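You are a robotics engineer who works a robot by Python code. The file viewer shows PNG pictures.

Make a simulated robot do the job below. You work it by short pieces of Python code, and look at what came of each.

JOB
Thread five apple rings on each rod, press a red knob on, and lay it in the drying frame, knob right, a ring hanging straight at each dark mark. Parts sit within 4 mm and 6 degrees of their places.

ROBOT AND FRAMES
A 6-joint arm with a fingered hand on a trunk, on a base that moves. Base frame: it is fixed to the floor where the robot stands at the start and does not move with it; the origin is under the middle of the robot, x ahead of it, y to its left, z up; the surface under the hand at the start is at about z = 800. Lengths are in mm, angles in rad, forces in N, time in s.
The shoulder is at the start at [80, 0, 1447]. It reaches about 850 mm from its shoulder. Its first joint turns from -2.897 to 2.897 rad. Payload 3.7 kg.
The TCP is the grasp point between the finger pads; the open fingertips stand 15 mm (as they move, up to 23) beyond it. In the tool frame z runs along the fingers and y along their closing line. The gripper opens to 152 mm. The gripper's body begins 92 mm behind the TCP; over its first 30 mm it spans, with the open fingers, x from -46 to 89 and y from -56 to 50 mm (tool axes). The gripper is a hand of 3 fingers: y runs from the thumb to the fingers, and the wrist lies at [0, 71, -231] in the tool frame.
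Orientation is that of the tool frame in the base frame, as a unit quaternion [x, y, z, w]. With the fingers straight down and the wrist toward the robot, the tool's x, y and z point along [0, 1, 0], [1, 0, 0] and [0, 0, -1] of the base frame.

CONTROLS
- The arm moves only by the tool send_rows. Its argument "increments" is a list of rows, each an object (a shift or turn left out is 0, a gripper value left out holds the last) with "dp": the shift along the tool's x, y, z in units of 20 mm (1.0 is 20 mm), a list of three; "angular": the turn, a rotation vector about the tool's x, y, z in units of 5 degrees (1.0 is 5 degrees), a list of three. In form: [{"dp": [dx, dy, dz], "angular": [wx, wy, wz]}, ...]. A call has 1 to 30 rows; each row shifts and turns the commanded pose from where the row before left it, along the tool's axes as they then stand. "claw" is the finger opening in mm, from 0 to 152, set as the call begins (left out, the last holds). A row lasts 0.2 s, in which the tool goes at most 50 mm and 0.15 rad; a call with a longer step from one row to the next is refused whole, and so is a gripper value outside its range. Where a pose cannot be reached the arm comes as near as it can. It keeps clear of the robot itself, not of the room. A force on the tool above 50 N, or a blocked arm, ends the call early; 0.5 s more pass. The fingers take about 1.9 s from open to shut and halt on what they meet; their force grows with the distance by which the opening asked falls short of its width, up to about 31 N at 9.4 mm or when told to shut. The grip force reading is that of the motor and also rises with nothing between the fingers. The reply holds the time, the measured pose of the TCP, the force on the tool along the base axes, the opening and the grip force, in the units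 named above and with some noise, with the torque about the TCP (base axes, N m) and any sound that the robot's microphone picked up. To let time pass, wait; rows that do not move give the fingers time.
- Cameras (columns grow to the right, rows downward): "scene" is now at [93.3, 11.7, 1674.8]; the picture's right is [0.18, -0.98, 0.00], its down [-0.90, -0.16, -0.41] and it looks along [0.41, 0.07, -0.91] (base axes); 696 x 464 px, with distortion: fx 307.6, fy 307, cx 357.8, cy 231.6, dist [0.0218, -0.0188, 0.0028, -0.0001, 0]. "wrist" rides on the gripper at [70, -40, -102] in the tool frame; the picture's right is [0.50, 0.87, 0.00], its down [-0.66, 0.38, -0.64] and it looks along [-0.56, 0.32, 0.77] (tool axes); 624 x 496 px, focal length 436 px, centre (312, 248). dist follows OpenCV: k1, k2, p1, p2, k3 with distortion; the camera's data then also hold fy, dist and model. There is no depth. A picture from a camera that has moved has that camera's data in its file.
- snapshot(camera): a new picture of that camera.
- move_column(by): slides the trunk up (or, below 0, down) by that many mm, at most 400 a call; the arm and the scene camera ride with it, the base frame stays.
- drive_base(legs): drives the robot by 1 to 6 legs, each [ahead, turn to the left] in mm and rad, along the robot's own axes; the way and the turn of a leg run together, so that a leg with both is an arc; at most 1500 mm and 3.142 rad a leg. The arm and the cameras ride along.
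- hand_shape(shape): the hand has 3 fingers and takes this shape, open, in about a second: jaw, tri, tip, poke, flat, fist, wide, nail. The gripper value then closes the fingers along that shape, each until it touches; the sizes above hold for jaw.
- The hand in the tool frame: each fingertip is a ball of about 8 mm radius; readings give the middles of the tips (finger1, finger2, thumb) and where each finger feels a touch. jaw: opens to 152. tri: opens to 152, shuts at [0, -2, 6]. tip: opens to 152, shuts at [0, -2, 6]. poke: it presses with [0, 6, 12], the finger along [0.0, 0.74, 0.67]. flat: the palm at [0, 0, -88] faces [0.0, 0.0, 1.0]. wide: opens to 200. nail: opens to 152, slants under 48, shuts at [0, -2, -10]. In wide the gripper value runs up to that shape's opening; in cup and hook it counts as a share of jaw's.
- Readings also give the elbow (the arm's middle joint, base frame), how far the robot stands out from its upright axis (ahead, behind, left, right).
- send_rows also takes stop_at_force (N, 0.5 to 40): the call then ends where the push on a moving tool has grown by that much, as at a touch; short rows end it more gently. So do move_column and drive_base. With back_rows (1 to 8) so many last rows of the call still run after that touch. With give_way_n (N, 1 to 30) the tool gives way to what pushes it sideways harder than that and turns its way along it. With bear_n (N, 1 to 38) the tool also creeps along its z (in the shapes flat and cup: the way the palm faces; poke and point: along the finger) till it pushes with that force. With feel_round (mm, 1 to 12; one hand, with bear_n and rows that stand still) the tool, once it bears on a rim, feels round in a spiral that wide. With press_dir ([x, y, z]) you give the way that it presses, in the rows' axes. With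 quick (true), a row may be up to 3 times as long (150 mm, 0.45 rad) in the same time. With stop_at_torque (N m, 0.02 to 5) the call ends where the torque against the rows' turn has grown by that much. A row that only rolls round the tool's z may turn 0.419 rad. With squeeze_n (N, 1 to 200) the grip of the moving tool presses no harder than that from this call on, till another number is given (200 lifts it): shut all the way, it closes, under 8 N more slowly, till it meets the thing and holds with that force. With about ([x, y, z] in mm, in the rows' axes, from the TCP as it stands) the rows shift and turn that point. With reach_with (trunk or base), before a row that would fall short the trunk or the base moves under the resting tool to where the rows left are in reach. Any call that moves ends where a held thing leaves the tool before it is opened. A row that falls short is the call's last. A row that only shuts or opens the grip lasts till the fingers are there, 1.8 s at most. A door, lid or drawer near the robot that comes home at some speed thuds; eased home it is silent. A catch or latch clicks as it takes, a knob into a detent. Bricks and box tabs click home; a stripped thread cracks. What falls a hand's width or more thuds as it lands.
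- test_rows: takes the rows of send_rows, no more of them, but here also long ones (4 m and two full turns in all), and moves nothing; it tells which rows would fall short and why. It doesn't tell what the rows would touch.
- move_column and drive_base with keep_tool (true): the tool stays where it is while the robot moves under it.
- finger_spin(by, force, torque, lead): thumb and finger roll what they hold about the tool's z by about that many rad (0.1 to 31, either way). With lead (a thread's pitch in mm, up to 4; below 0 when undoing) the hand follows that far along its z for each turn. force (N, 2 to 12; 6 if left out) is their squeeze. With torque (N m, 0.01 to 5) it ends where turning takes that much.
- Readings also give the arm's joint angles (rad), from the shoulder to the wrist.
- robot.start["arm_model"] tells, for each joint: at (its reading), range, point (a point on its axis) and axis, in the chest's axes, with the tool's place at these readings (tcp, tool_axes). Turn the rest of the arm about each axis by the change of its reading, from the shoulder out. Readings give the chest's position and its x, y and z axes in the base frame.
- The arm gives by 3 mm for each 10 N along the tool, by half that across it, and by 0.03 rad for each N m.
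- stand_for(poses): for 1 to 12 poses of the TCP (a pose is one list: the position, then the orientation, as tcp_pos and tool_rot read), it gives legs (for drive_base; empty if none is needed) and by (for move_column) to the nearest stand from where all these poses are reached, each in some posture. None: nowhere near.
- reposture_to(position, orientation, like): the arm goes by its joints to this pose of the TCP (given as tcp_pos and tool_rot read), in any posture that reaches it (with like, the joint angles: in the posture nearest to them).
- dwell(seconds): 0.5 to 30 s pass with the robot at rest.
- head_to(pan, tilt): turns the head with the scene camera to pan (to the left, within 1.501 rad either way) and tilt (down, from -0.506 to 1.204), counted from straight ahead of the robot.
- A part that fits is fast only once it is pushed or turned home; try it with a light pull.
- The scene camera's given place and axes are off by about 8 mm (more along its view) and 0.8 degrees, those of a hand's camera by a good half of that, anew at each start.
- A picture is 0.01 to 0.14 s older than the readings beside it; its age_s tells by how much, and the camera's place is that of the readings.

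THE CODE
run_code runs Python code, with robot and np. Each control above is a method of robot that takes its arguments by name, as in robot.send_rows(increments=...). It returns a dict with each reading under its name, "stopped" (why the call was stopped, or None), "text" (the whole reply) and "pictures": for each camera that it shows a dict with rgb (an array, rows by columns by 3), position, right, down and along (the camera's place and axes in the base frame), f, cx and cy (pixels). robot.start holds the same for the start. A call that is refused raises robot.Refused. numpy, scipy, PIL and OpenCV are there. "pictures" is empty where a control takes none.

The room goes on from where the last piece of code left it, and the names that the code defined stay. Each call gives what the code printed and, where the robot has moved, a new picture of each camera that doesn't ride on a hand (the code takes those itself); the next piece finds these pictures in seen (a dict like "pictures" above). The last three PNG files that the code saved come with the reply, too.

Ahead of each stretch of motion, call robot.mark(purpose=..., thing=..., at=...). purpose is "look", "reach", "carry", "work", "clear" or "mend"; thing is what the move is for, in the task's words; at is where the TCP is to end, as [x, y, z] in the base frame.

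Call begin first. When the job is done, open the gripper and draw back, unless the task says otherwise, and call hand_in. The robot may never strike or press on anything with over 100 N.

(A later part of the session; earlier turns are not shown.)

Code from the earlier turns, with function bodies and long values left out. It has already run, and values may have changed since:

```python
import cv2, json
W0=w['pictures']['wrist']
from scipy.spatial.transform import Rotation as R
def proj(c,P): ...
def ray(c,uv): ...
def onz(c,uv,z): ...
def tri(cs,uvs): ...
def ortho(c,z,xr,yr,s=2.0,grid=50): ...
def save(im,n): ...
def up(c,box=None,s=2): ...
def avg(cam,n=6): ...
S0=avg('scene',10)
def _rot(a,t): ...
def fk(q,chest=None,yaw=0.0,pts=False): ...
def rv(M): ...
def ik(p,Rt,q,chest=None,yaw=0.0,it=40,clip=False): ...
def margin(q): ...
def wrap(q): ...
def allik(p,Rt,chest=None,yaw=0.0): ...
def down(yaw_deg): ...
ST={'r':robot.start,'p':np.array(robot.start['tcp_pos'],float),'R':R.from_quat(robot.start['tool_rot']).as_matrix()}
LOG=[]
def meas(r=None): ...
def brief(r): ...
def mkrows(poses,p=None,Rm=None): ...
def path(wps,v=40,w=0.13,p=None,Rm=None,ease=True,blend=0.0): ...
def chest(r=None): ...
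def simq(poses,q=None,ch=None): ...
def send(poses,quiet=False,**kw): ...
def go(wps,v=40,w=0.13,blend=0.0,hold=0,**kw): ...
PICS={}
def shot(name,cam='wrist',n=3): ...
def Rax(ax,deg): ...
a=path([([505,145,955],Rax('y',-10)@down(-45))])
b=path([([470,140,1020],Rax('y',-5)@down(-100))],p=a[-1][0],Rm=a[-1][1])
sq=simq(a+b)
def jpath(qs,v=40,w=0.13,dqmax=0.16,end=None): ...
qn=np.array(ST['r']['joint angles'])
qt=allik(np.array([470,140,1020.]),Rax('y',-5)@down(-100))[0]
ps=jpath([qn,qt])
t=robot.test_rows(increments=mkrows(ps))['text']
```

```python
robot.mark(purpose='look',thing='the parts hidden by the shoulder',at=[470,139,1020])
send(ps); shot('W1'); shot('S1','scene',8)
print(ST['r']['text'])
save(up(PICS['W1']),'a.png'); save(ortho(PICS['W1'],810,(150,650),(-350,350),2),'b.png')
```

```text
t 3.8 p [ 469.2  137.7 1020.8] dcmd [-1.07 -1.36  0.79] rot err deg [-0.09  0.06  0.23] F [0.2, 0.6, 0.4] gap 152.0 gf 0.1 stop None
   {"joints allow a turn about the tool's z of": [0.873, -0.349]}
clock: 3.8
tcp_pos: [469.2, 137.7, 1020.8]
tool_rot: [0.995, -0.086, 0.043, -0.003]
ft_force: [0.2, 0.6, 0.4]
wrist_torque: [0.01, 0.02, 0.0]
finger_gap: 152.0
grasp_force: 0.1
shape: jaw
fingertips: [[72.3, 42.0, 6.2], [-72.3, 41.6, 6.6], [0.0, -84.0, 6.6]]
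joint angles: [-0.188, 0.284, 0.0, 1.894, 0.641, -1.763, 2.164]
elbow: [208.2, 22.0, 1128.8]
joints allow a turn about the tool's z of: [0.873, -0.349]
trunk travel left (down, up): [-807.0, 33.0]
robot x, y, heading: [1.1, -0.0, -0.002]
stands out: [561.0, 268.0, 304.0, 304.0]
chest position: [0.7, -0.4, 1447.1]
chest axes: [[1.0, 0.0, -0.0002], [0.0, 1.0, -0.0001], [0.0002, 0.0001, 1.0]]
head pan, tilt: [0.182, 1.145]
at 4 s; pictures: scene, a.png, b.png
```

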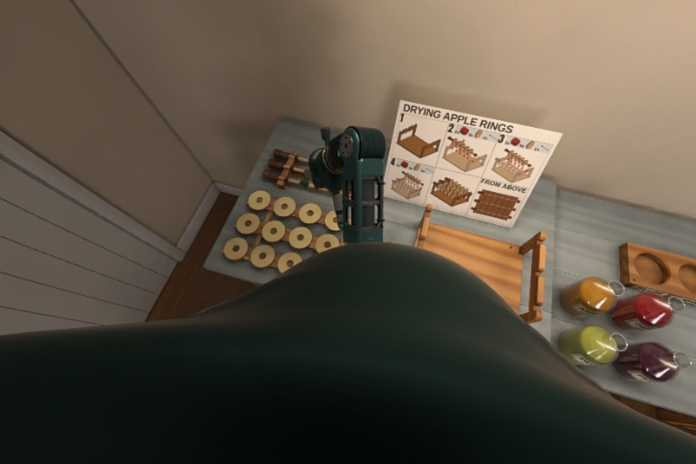

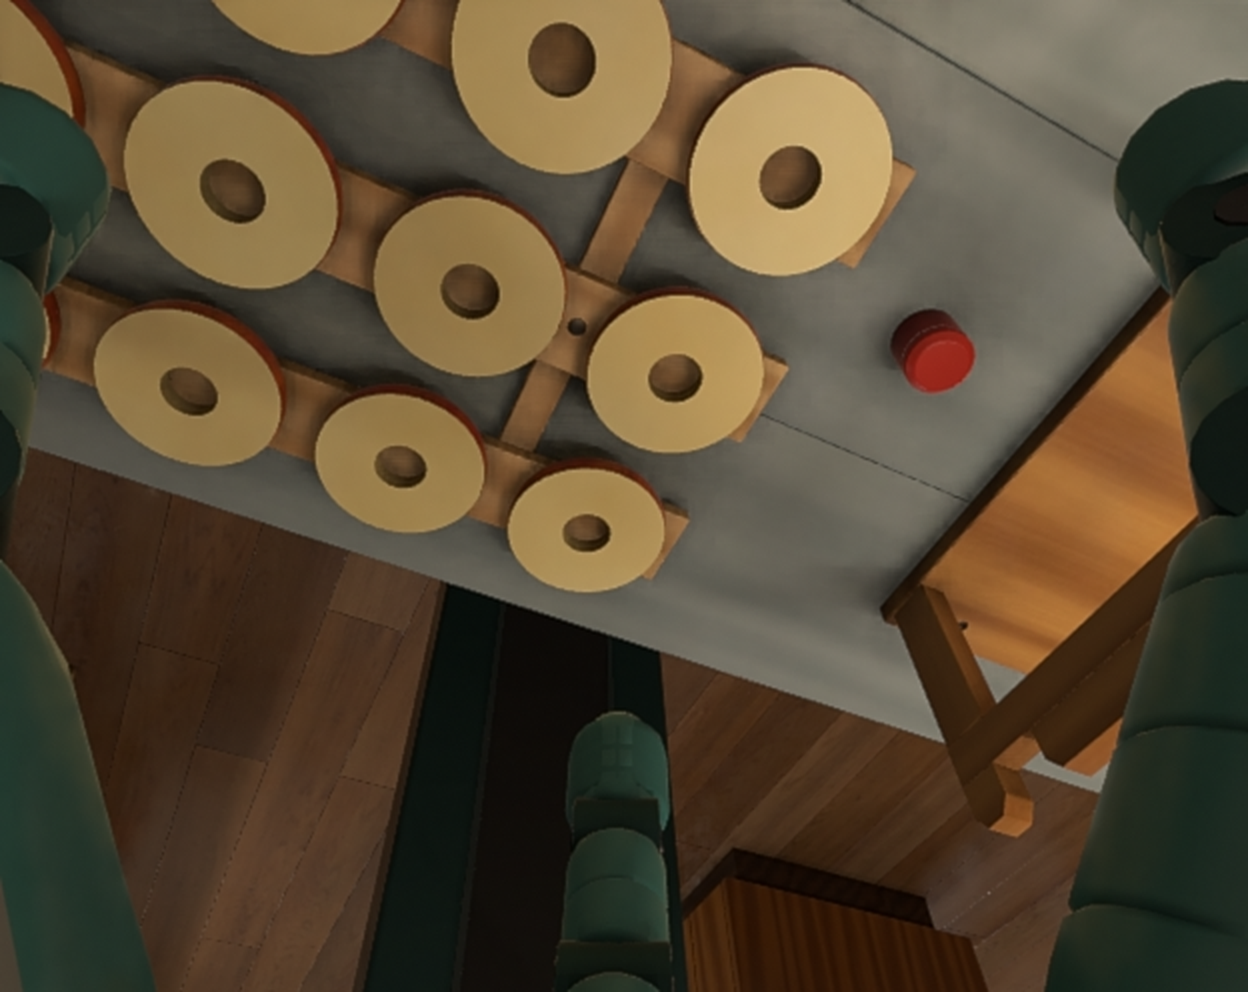

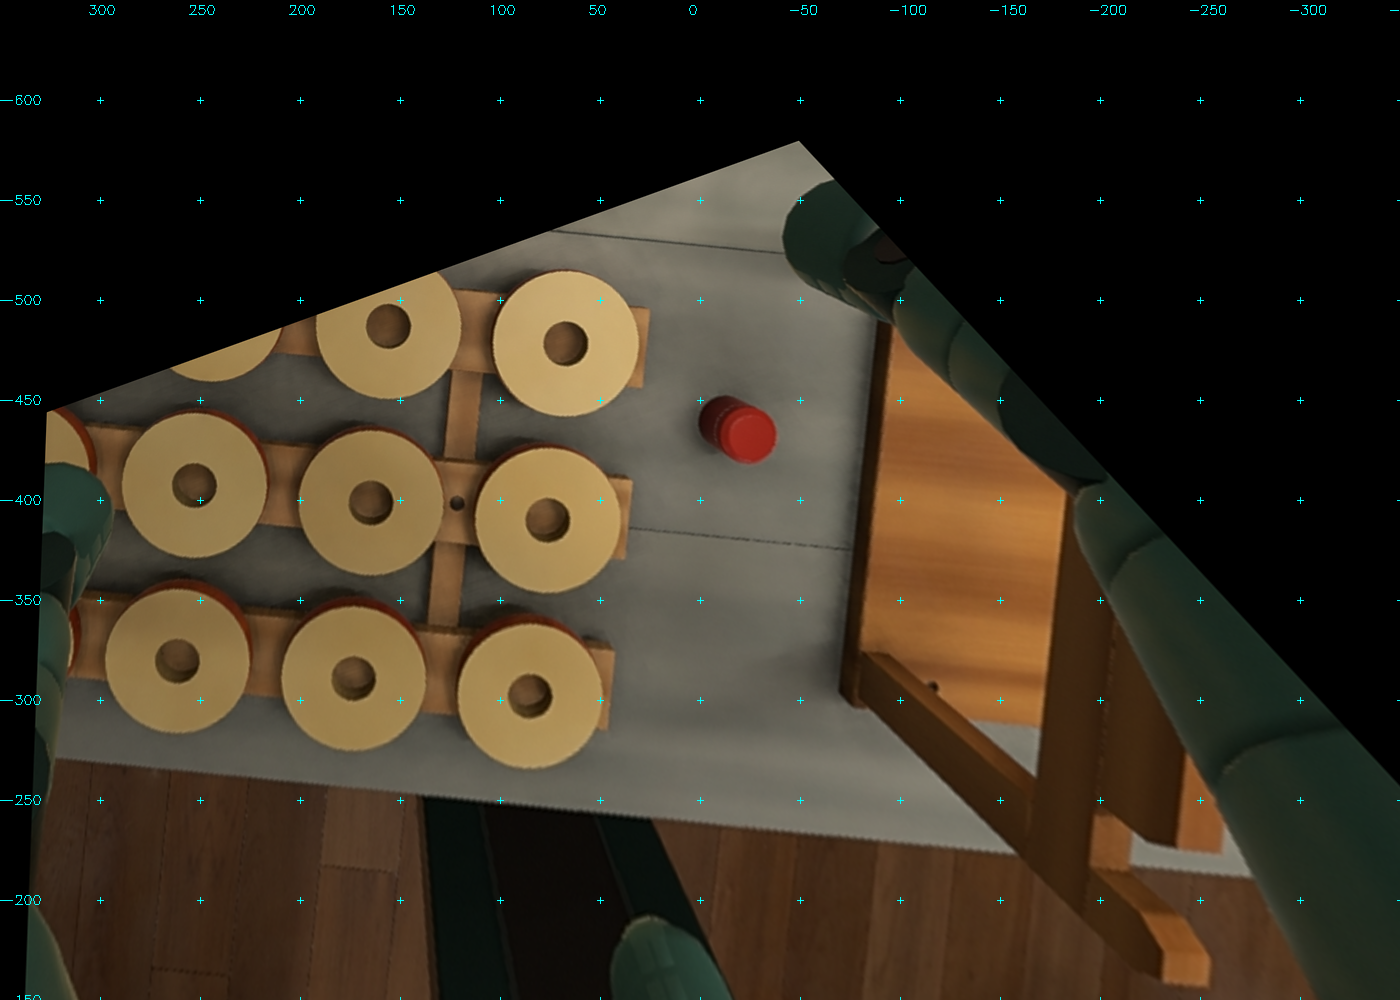

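```python
S1=PICS['S1']
save(up(S1,(255,110,395,250),9),'a.png'); save(up(S1,(400,190,570,340),8),'b.png'); save(up(W0,(300,0,624,340),4),'c.png')
```

```text
at 4 s; pictures: a.png, b.png, c.png
```

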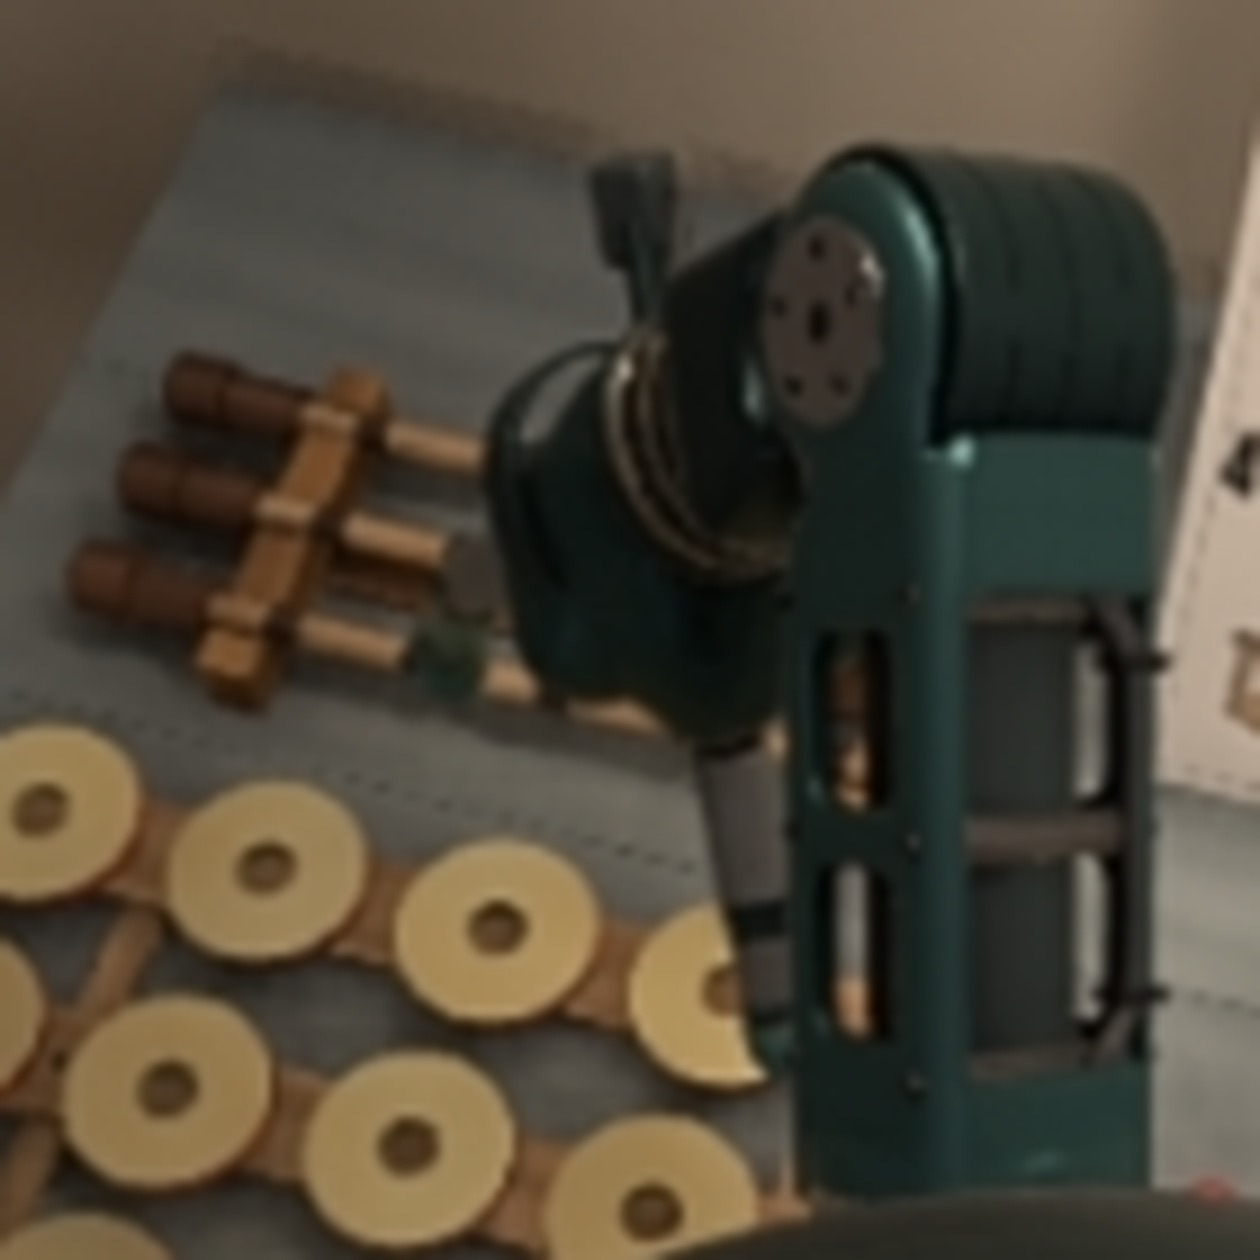

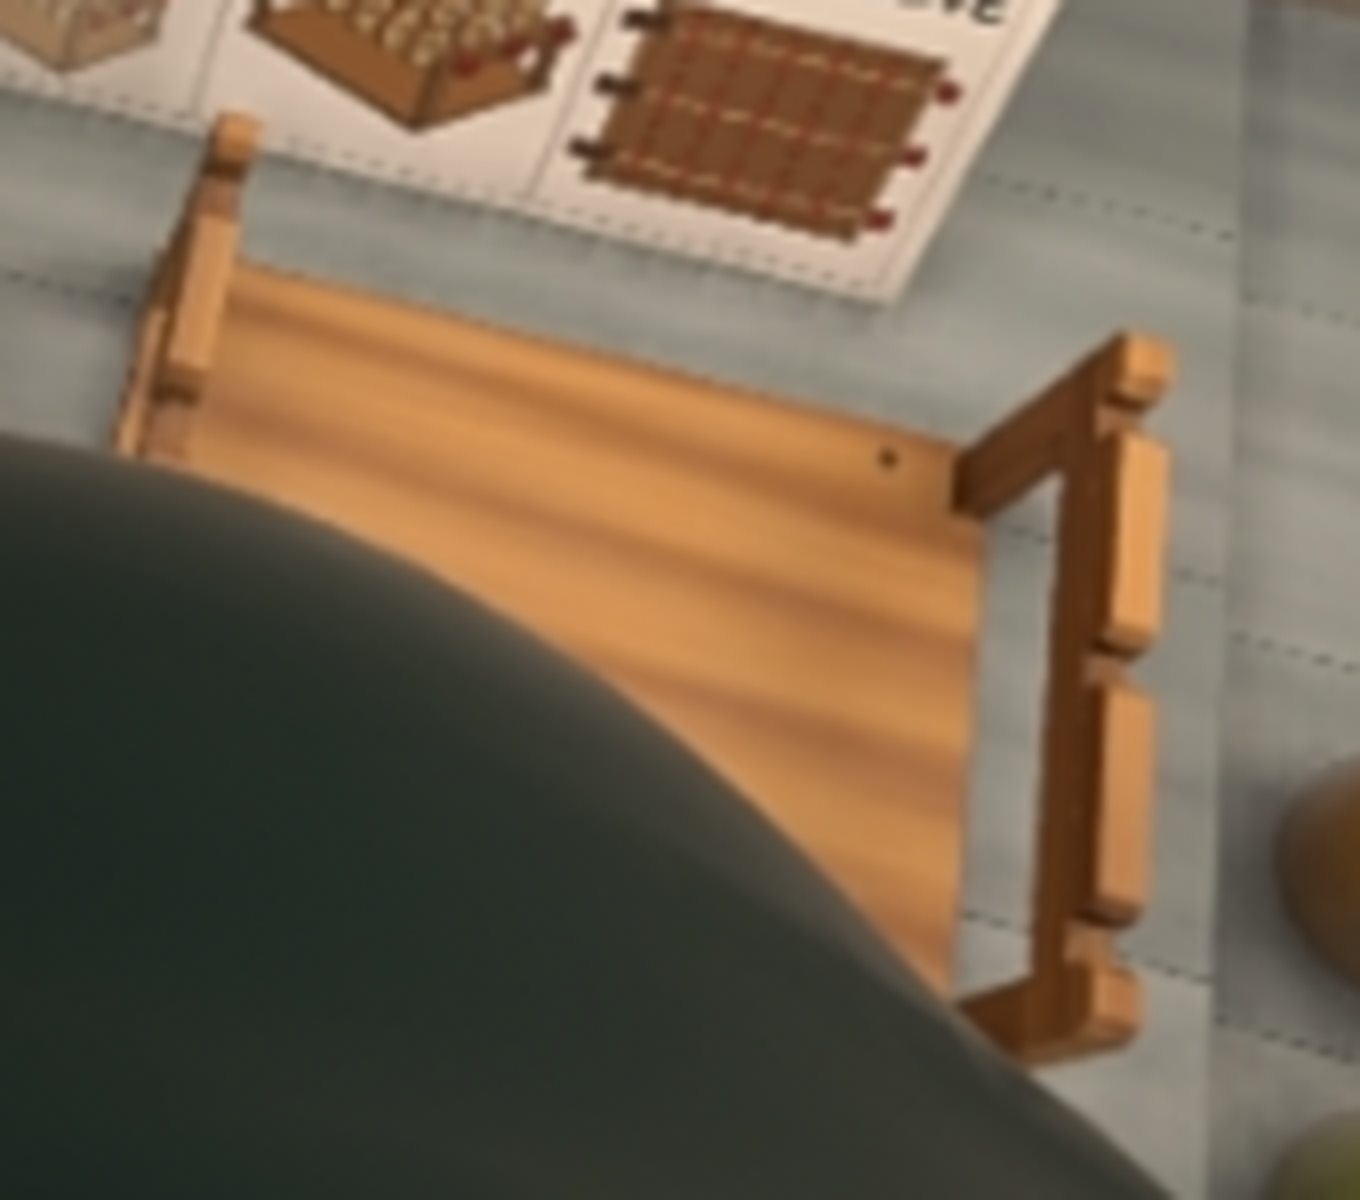

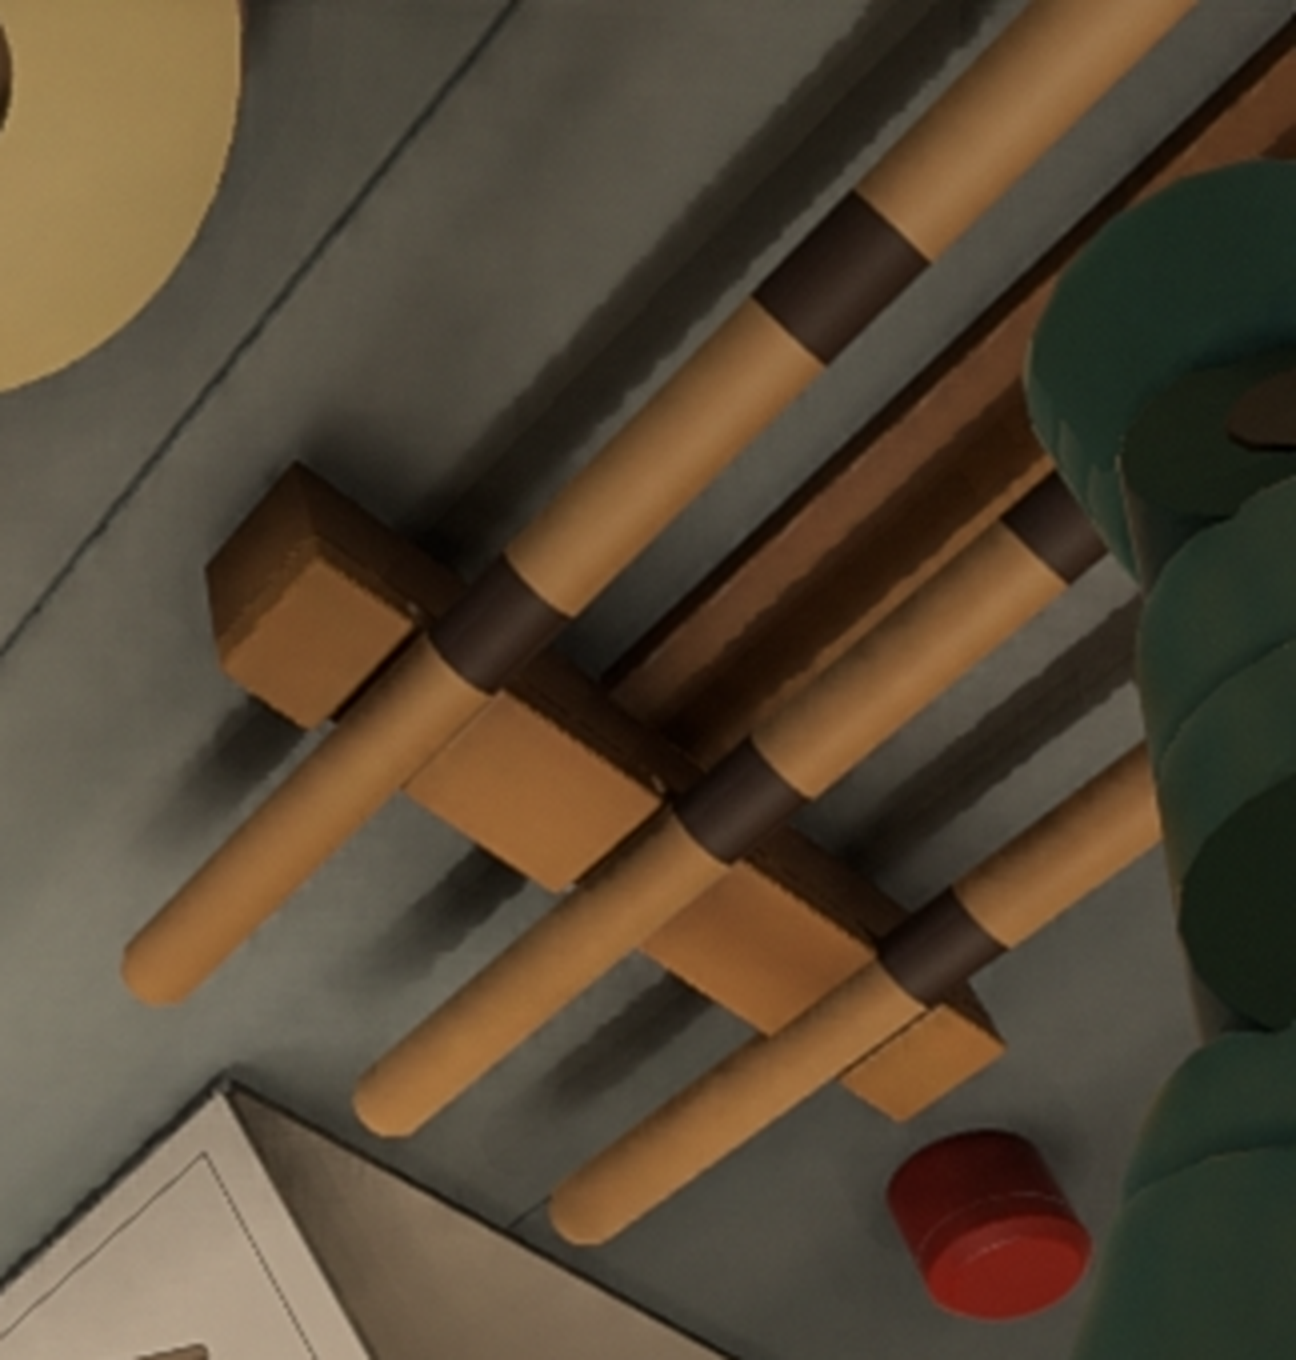

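```python
W1=PICS['W1']
def u2(x,y,s=2,o=(0,0)): return np.array([(x+0.5)/s-0.5+o[0],(y+0.5)/s-0.5+o[1]])
def ringfit(c,uv,show=None):
    """ellipse of the top face's outer edge"""
    im=c['rgb'].astype(int); m=((im[...,0]>110)&(im[...,1]>0.74*im[...,0])&(im[...,2]<0.62*im[...,0])).astype(np.uint8)
    m=cv2.morphologyEx(m,cv2.MORPH_OPEN,np.ones((3,3),np.uint8))
    n,l=cv2.connectedComponents(m); k=l[int(uv[1]),int(uv[0])]
    cs,h=cv2.findContours((l==k).astype(np.uint8),cv2.RETR_CCOMP,cv2.CHAIN_APPROX_NONE)
    cs=sorted(cs,key=lambda a:-len(a)); return [a[:,0,:].astype(float) for a in cs[:2]]
def circ(P):
    A=np.c_[2*P[:,:2],np.ones(len(P))]; s=np.linalg.lstsq(A,(P[:,:2]**2).sum(1),rcond=None)[0]
    r=np.sqrt(s[2]+s[0]**2+s[1]**2); return s[:2],r,np.std(np.linalg.norm(P[:,:2]-s[:2],axis=1))
a=ringfit(W0,u2(300,280)); b=ringfit(W1,u2(730,150))
for z in (812,816,818,820,822,826):
    print(z,[circ(onz(W0,x,z)) for x in a],'\n   ',[circ(onz(W1,x,z)) for x in b])
print('knob top',tri([W0,W1],[u2(141,483),u2(941,361)]))
print('slat corner',tri([W0,W1],[u2(385,446),u2(915,172)]))
print('slat corner2',tri([W0,W1],[u2(261,382),u2(852,265)]))
print('ring4 hole',tri([W0,W1],[u2(555,35),u2(561,60)]))
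```

```text
812 [(array([479.56,  63.96]), np.float64(36.023371240591445), np.float64(0.5871822904825215)), (array([479.94,  63.76]), np.float64(11.510518860938276), np.float64(0.32502092398808424))] 
    [(array([478.86,  67.66]), np.float64(35.65474569277222), np.float64(0.6749885616968803)), (array([478.8 ,  67.34]), np.float64(11.480793677693642), np.float64(0.38095302784129237))]
816 [(array([479.55,  66.54]), np.float64(35.34528425253629), np.float64(0.5761294473680028)), (array([479.93,  66.34]), np.float64(11.293850270601924), np.float64(0.3189028830665494))] 
    [(array([479.59,  68.86]), np.float64(35.20541052336483), np.float64(0.6664820895899227)), (array([479.54,  68.55]), np.float64(11.336108187107504), np.float64(0.3761521075158458))]
818 [(array([479.54,  67.83]), np.float64(35.006240758505704), np.float64(0.5706030258107282)), (array([479.92,  67.63]), np.float64(11.185515975426684), np.float64(0.31584386260575514))] 
    [(array([479.96,  69.47]), np.float64(34.98074293865979), np.float64(0.6622288535364363)), (array([479.91,  69.16]), np.float64(11.263765441815977), np.float64(0.3737516473531284))]
820 [(array([479.54,  69.11]), np.float64(34.667197264479704), np.float64(0.5650766042534303)), (array([479.91,  68.92]), np.float64(11.077181680276095), np.float64(0.3127848421449113))] 
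    [(array([480.33,  70.07]), np.float64(34.75607535395457), np.float64(0.6579756174829473)), (array([480.28,  69.76]), np.float64(11.191422696531747), np.float64(0.3713511871904085))]
822 [(array([479.53,  70.4 ]), np.float64(34.32815377045127), np.float64(0.5595501826961192)), (array([479.9 ,  70.21]), np.float64(10.968847385117346), np.float64(0.3097258216840944))] 
    [(array([480.7 ,  70.68]), np.float64(34.53140776924734), np.float64(0.6537223814294488)), (array([480.65,  70.37]), np.float64(11.11907995123639), np.float64(0.36895072702765963))]
826 [(array([479.52,  72.98]), np.float64(33.650066782390525), np.float64(0.5484973395814661)), (array([479.88,  72.79]), np.float64(10.752178794795537), np.float64(0.3036077807623382))] 
    [(array([481.44,  71.88]), np.float64(34.08207259983849), np.float64(0.6452159093224612)), (array([481.38,  71.58]), np.float64(10.97439446066147), np.float64(0.36414980670218594))]
knob top (array([434.59, -21.25, 815.38]), [array([ 0.5, -0.1]), array([-0.1,  0.4])])
slat corner (array([495.29,  25.63, 810.2 ]), [array([ 0.1, -0.1]), array([0. , 0.1])])
slat corner2 (array([456.7 ,  30.33, 810.54]), [array([ 1. , -0.1]), array([-0. ,  0.7])])
ring4 hole (array([488.56, 156.1 , 821.85]), [array([ 1.3, -0.5]), array([0.4, 0.9])])
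at 4 s; pictures: none, as the robot has not moved
```

```python
save(up(W0,(30,190,120,280),10),'a.png'); save(up(W1,(420,135,510,225),10),'b.png')
# seam line of the table in both pictures
for z in (785,790,795,800):
    A=onz(W0,[u2(857,2),u2(340,657)],z); B=onz(W1,[u2(848,2),u2(1113,158)],z)
    d=(A[1]-A[0])/np.linalg.norm(A[1]-A[0]); n=np.array([-d[1],d[0],0])
    print(z,A,B,(B-A[0])@n,np.degrees(np.arctan2(d[1],d[0])))
for z in (785,790,795,800):
    print(z,'frame edge',onz(W0,[u2(12,535),u2(388,687)],z),onz(W1,[u2(1163,288),u2(881,608)],z))
```

```text
785 [[ 550.16  190.52  785.  ]
 [ 519.1  -111.18  785.  ]] [[534.36  67.31 785.  ]
 [522.58 -55.49 785.  ]] [-3.1  -2.24] -95.87717522581666
790 [[ 548.68  190.74  790.  ]
 [ 518.27 -104.67  790.  ]] [[534.4   68.71 790.  ]
 [522.8  -52.31 790.  ]] [-1.7  -0.85] -95.87717522581667
795 [[547.19 190.95 795.  ]
 [517.43 -98.16 795.  ]] [[534.45  70.1  795.  ]
 [523.01 -49.13 795.  ]] [-0.3   0.53] -95.87717522581667
800 [[545.7  191.17 800.  ]
 [516.59 -91.64 800.  ]] [[534.49  71.5  800.  ]
 [523.23 -45.95 800.  ]] [1.1  1.92] -95.87717522581667
785 frame edge [[ 390.87 -103.8   785.  ]
 [ 543.86 -120.48  785.  ]] [[ 485.93 -110.52  785.  ]
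 [ 285.81  -88.29  785.  ]]
790 frame edge [[ 392.71  -97.44  790.  ]
 [ 542.5  -113.78  790.  ]] [[ 486.68 -106.54  790.  ]
 [ 289.47  -84.64  790.  ]]
795 frame edge [[ 394.55  -91.08  795.  ]
 [ 541.15 -107.07  795.  ]] [[ 487.42 -102.56  795.  ]
 [ 293.12  -80.98  795.  ]]
800 frame edge [[ 396.39  -84.72  800.  ]
 [ 539.8  -100.36  800.  ]] [[488.17 -98.58 800.  ]
 [296.77 -77.33 800.  ]]
at 4 s; pictures: a.png, b.png
```

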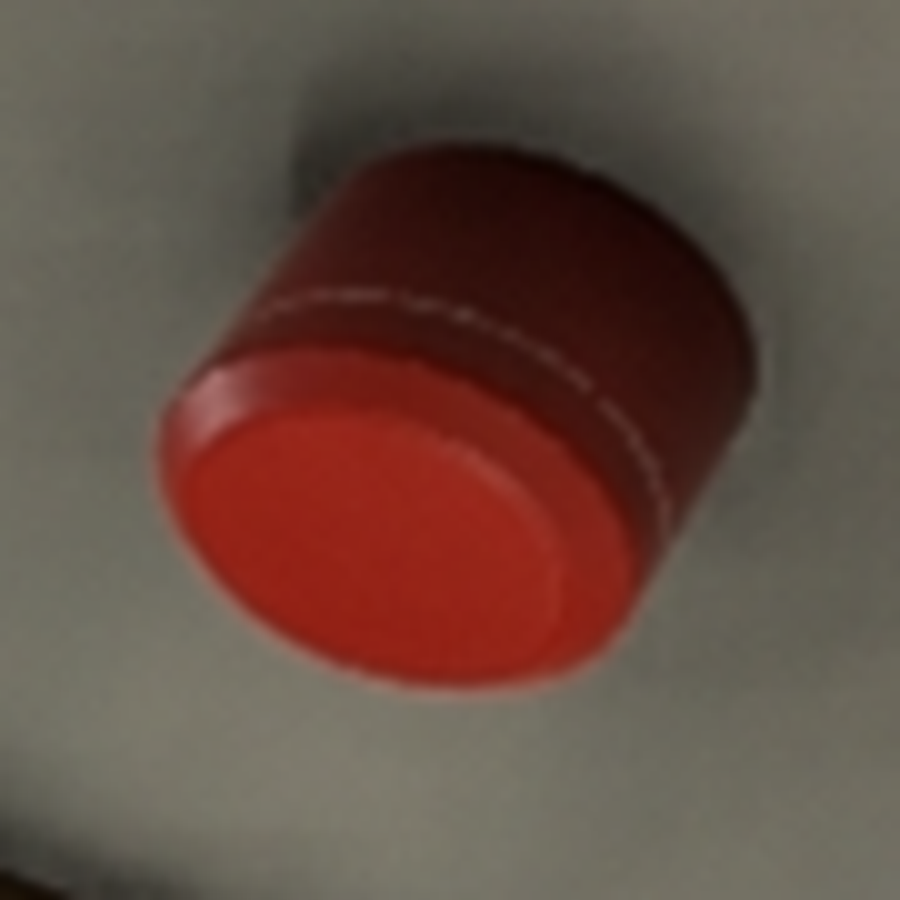

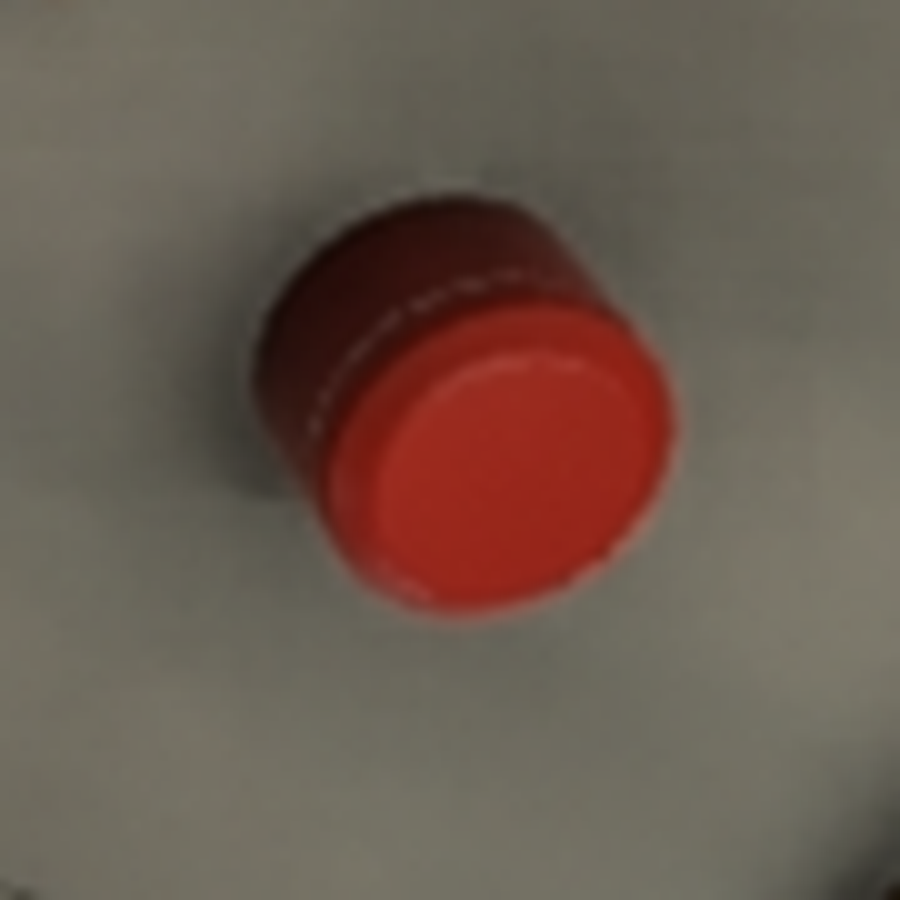

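```python
from scipy.optimize import least_squares
# ring centres from W1 (z=820)
cen={}
for k,(x,y) in {(0,4):(790,176),(0,3):(561,60),(1,4):(675,377),(1,3):(470,290),(1,2):(232,190),(2,4):(586,532),(2,3):(400,466),(2,2):(188,391)}.items():
    cen[k]=onz(W1,u2(x,y),820)[0]; print(k,cen[k])
K=np.array(list(cen.keys())); C=np.array(list(cen.values()))
G=np.linalg.lstsq(np.c_[K,np.ones(len(K))],C,rcond=None)[0]; print(G,np.linalg.norm(G[:2],axis=1),np.degrees(np.arctan2(G[1,1],G[1,0])))
print(np.c_[K,np.ones(len(K))]@G-C)
o=(255,110)
Sring={(0,0):u2(41,808,9,o),(0,1):u2(266,867,9,o),(0,2):u2(498,927,9,o),(1,1):u2(167,1088,9,o),(1,2):u2(408,1146,9,o),(1,3):u2(651,1210,9,o)}
for k,uv in Sring.items(): print(k,onz(S1,uv,820)[0],np.r_[k,1]@G,onz(S1,uv,820)[0]-np.r_[k,1]@G)
```

```text
(0, 4) [480.76  70.61 820.  ]
(0, 3) [488.69 156.47 820.  ]
(1, 4) [395.13  79.23 820.  ]
(1, 3) [403.73 164.77 820.  ]
(1, 2) [411.99 250.42 820.  ]
(2, 4) [309.97  87.92 820.  ]
(2, 3) [318.32 173.26 820.  ]
(2, 2) [326.58 258.74 820.  ]
[[-85.3    8.5    0.  ]
 [ -8.32 -85.54  -0.  ]
 [513.86 412.94 820.  ]] [85.72 85.95] -95.55560677752774
[[-0.19  0.16 -0.  ]
 [ 0.21 -0.16 -0.  ]
 [ 0.15  0.04 -0.  ]
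 [-0.13  0.04 -0.  ]
 [-0.07 -0.07  0.  ]
 [ 0.01 -0.16  0.  ]
 [-0.02  0.05  0.  ]
 [ 0.04  0.11  0.  ]]
(0, 0) [530.82 412.84 820.  ] [513.86 412.94 820.  ] [16.96 -0.1  -0.  ]
(0, 1) [521.96 327.65 820.  ] [505.54 327.4  820.  ] [16.42  0.25  0.  ]
(0, 2) [513.34 241.51 820.  ] [497.22 241.86 820.  ] [16.12 -0.35  0.  ]
(1, 1) [433.07 336.71 820.  ] [420.24 335.9  820.  ] [12.82  0.81 -0.  ]
(1, 2) [426.83 250.87 820.  ] [411.92 250.35 820.  ] [14.91  0.51 -0.  ]
(1, 3) [418.77 165.37 820.  ] [403.6  164.81 820.  ] [15.17  0.56  0.  ]
at 4 s; pictures: none, as the robot has not moved
```

```python
def adj(c,d):
    c=dict(c); M=R.from_rotvec(d[3:]).as_matrix()
    c['position']=c['position']+d[:3]
    for k in ('right','down','along'): c[k]=M@c[k]
    return c
# all visible ring centres in S0 via ortho coordinates
ort={(0,0):(193,485),(0,1):(346,501),(0,2):(501,515),(1,0):(177,641),(1,1):(330,661),(1,2):(485,671),(2,0):(163,795),(2,1):(317,811),(2,2):(469,825)}
obs=[(proj(S0,[800-v/1.8,520-u/1.8,820])[0],np.r_[k,1]@G) for k,(u,v) in ort.items()]
obs+=[(Sring[(1,3)],np.r_[1,3,1]@G)]
# card corner
cc=onz(W0,u2(713,542),795)[0]; print('card corner',cc)
def res(d):
    c=adj(S0,d); return np.r_[np.concatenate([(proj(c,P)[0]-uv)/0.3 for uv,P in obs]),d[:3]/6,d[3:]/0.009]
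dS=least_squares(res,np.zeros(6)).x; print(dS[:3],np.degrees(dS[3:]),res(dS))
S0c=adj(S0,dS); S1c=adj(S1,dS)
o=(400,190)
for nm,(x,y),z in [('board far right',(955,445),805),('board far left',(240,255),805),('post foot',(955,508),805),('board right near',(950,1000),805)]:
    print(nm,onz(S1c,u2(x,y,8,o),z)[0])
for z in (900,910,920,930,940):
    print(z,[onz(S1c,u2(x,y,8,o),z)[0][:2] for x,y in [(237,125),(1148,350),(1113,997),(1145,440),(1133,630),(1135,705),(1122,900)]], onz(W1,u2(1016,815),z)[0][:2])
for z in (820,825,830):
    o=(300,0)
    print(z,'tips',[onz(W0,u2(x,y,4,o),z)[0][:2] for x,y in [(150,985),(380,1115),(575,1225)]],'marks',[onz(W0,u2(x,y,4,o),z)[0][:2] for x,y in [(842,275),(500,622),(740,800),(942,948)]])
    o=(255,110)
    print('   handle end',[onz(S1c,u2(x,y,9,o),z)[0][:2] for x,y in [(70,573),(120,478),(165,385)]],'neck',[onz(S1c,u2(x,y,9,o),z)[0][:2] for x,y in [(212,605),(257,507),(302,415)]])
    print('   marks', [onz(S1c,u2(x,y,9,o),z)[0][:2] for x,y in [(285,625),(330,527),(375,435)]], [onz(S0c,proj(S0,[800-v/1.8,520-u/1.8,820]),z)[0][:2] for u,v in [(492,338),(406,247),(417,168)]])
```

```text
card corner [613.53  30.85 795.  ]
[-4.31 -3.35  1.47] [0.19 0.64 0.13] [-0.88  0.61 -0.07  0.33 -0.66  0.89  0.02  0.02  1.46 -2.46 -0.01  0.28 -0.51  0.08 -0.47 -0.38  0.46  0.55  0.66  0.21 -0.72 -0.56  0.25  0.37  1.25  0.26]
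board far right [ 511.19 -402.93  805.  ]
board far left [ 542.   -131.84  805.  ]
post foot [ 485.42 -402.24  805.  ]
board right near [ 302.07 -395.5   805.  ]
900 [array([ 544.18, -110.88]), array([ 512.82, -423.25]), array([ 289.03, -400.13]), array([ 478.7 , -420.35]), array([ 409.83, -412.71]), array([ 384.27, -411.93]), array([ 319.74, -404.44])] [ 278.25 -125.94]
910 [array([ 538.32, -109.34]), array([ 507.36, -417.69]), array([ 286.46, -394.87]), array([ 473.69, -414.83]), array([ 405.7 , -407.29]), array([ 380.47, -406.51]), array([ 316.77, -399.13])] [ 289.55 -113.33]
920 [array([ 532.46, -107.81]), array([ 501.9 , -412.13]), array([ 283.88, -389.61]), array([ 468.67, -409.31]), array([ 401.57, -401.86]), array([ 376.67, -401.1 ]), array([ 313.8 , -393.81])] [ 300.84 -100.71]
930 [array([ 526.6 , -106.27]), array([ 496.45, -406.57]), array([ 281.31, -384.35]), array([ 463.65, -403.78]), array([ 397.44, -396.44]), array([ 372.87, -395.68]), array([ 310.84, -388.49])] [312.13 -88.09]
940 [array([ 520.74, -104.73]), array([ 490.99, -401.01]), array([ 278.74, -379.09]), array([ 458.64, -398.26]), array([ 393.31, -391.01]), array([ 369.07, -390.27]), array([ 307.87, -383.17])] [323.42 -75.47]
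820 tips [array([577.23,  60.86]), array([624.31,  56.16]), array([669.4 ,  51.69])] marks [array([589.71, 189.33]), array([584.09, 135.62]), array([631.03, 130.71]), array([676.39, 126.19])]
   handle end [array([612.63, 432.83]), array([657.03, 427.43]), array([701.7 , 423.43])] neck [array([608.46, 377.27]), array([653.52, 373.17]), array([697.45, 368.16])]
   marks [array([604.84, 348.51]), array([649.68, 343.93]), array([693.39, 338.45])] [array([595.63, 246.37]), array([645.6 , 293.93]), array([688.95, 287.78])]
825 tips [array([574.83,  64.28]), array([620.76,  59.69]), array([664.75,  55.34])] marks [array([587.  , 189.61]), array([581.52, 137.21]), array([627.31, 132.42]), array([671.56, 128.01])]
   handle end [array([609.58, 430.35]), array([653.71, 424.98]), array([698.12, 421.01])] neck [array([605.43, 375.11]), array([650.22, 371.04]), array([693.89, 366.06])]
   marks [array([601.83, 346.52]), array([646.41, 341.97]), array([689.87, 336.52])] [array([592.67, 244.98]), array([642.35, 292.26]), array([685.44, 286.15])]
830 tips [array([572.43,  67.7 ]), array([617.21,  63.23]), array([660.09,  58.98])] marks [array([584.3 , 189.89]), array([578.95, 138.8 ]), array([623.59, 134.14]), array([666.73, 129.84])]
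   handle end [array([606.52, 427.87]), array([650.4 , 422.53]), array([694.54, 418.58])] neck [array([602.4 , 372.96]), array([646.93, 368.91]), array([690.34, 363.95])]
   marks [array([598.82, 344.54]), array([643.14, 340.01]), array([686.34, 334.59])] [array([589.71, 243.59]), array([639.1 , 290.59]), array([681.94, 284.52])]
at 4 s; pictures: none, as the robot has not moved
```

```python
save(up(S1,(520,225,696,400),7),'a.png')
save(up(W1,(220,50,480,310),5),'b.png')
save(up(W1,(420,130,624,430),4),'c.png')
for nm,b,t in [('orange',(577,297),(614,288)),('green',(577,343),(616,342)),('red',(626,313),(674,305)),('purple',(630,360),(680,361))]:
    B=onz(S1c,b,795)[0]; zs=np.arange(850,1100,2); T=np.array([onz(S1c,t,z)[0] for z in zs]); i=np.argmin(np.linalg.norm(T[:,:2]-B[:2],axis=1)); print(nm,B,T[i])
print('table corners',onz(S1c,[(204,267),(281,120),(556,178)],795))
print('card top',[ (z,onz(S1c,[(400,100),(562,133)],z)) for z in (1000,1030,1060)], onz(S1c,[(511,228)],795))
import shutil,importlib
print(shutil.which('gcc'),shutil.which('cc'),[m for m in ('numba','matplotlib') if importlib.util.find_spec(m)])
```

```text
orange [ 385.08 -564.14  795.  ] [ 379.04 -566.94  930.  ]
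green [ 257.79 -551.7   795.  ] [ 250.45 -553.31  930.  ]
red [ 364.21 -693.68  795.  ] [ 359.74 -696.23  938.  ]
purple [ 239.7  -685.01  795.  ] [ 233.11 -685.63  936.  ]
table corners [[ 276.1   513.07  795.  ]
 [ 868.85  449.3   795.  ]
 [ 787.12 -535.73  795.  ]]
card top [(1000, array([[ 824.83,   21.52, 1000.  ],
       [ 780.89, -436.37, 1000.  ]])), (1030, array([[ 792.2 ,   20.94, 1030.  ],
       [ 750.21, -416.64, 1030.  ]])), (1060, array([[ 759.57,   20.35, 1060.  ],
       [ 719.53, -396.91, 1060.  ]]))] [[ 570.51 -385.    795.  ]]
None None []
at 4 s; pictures: a.png, b.png, c.png
```

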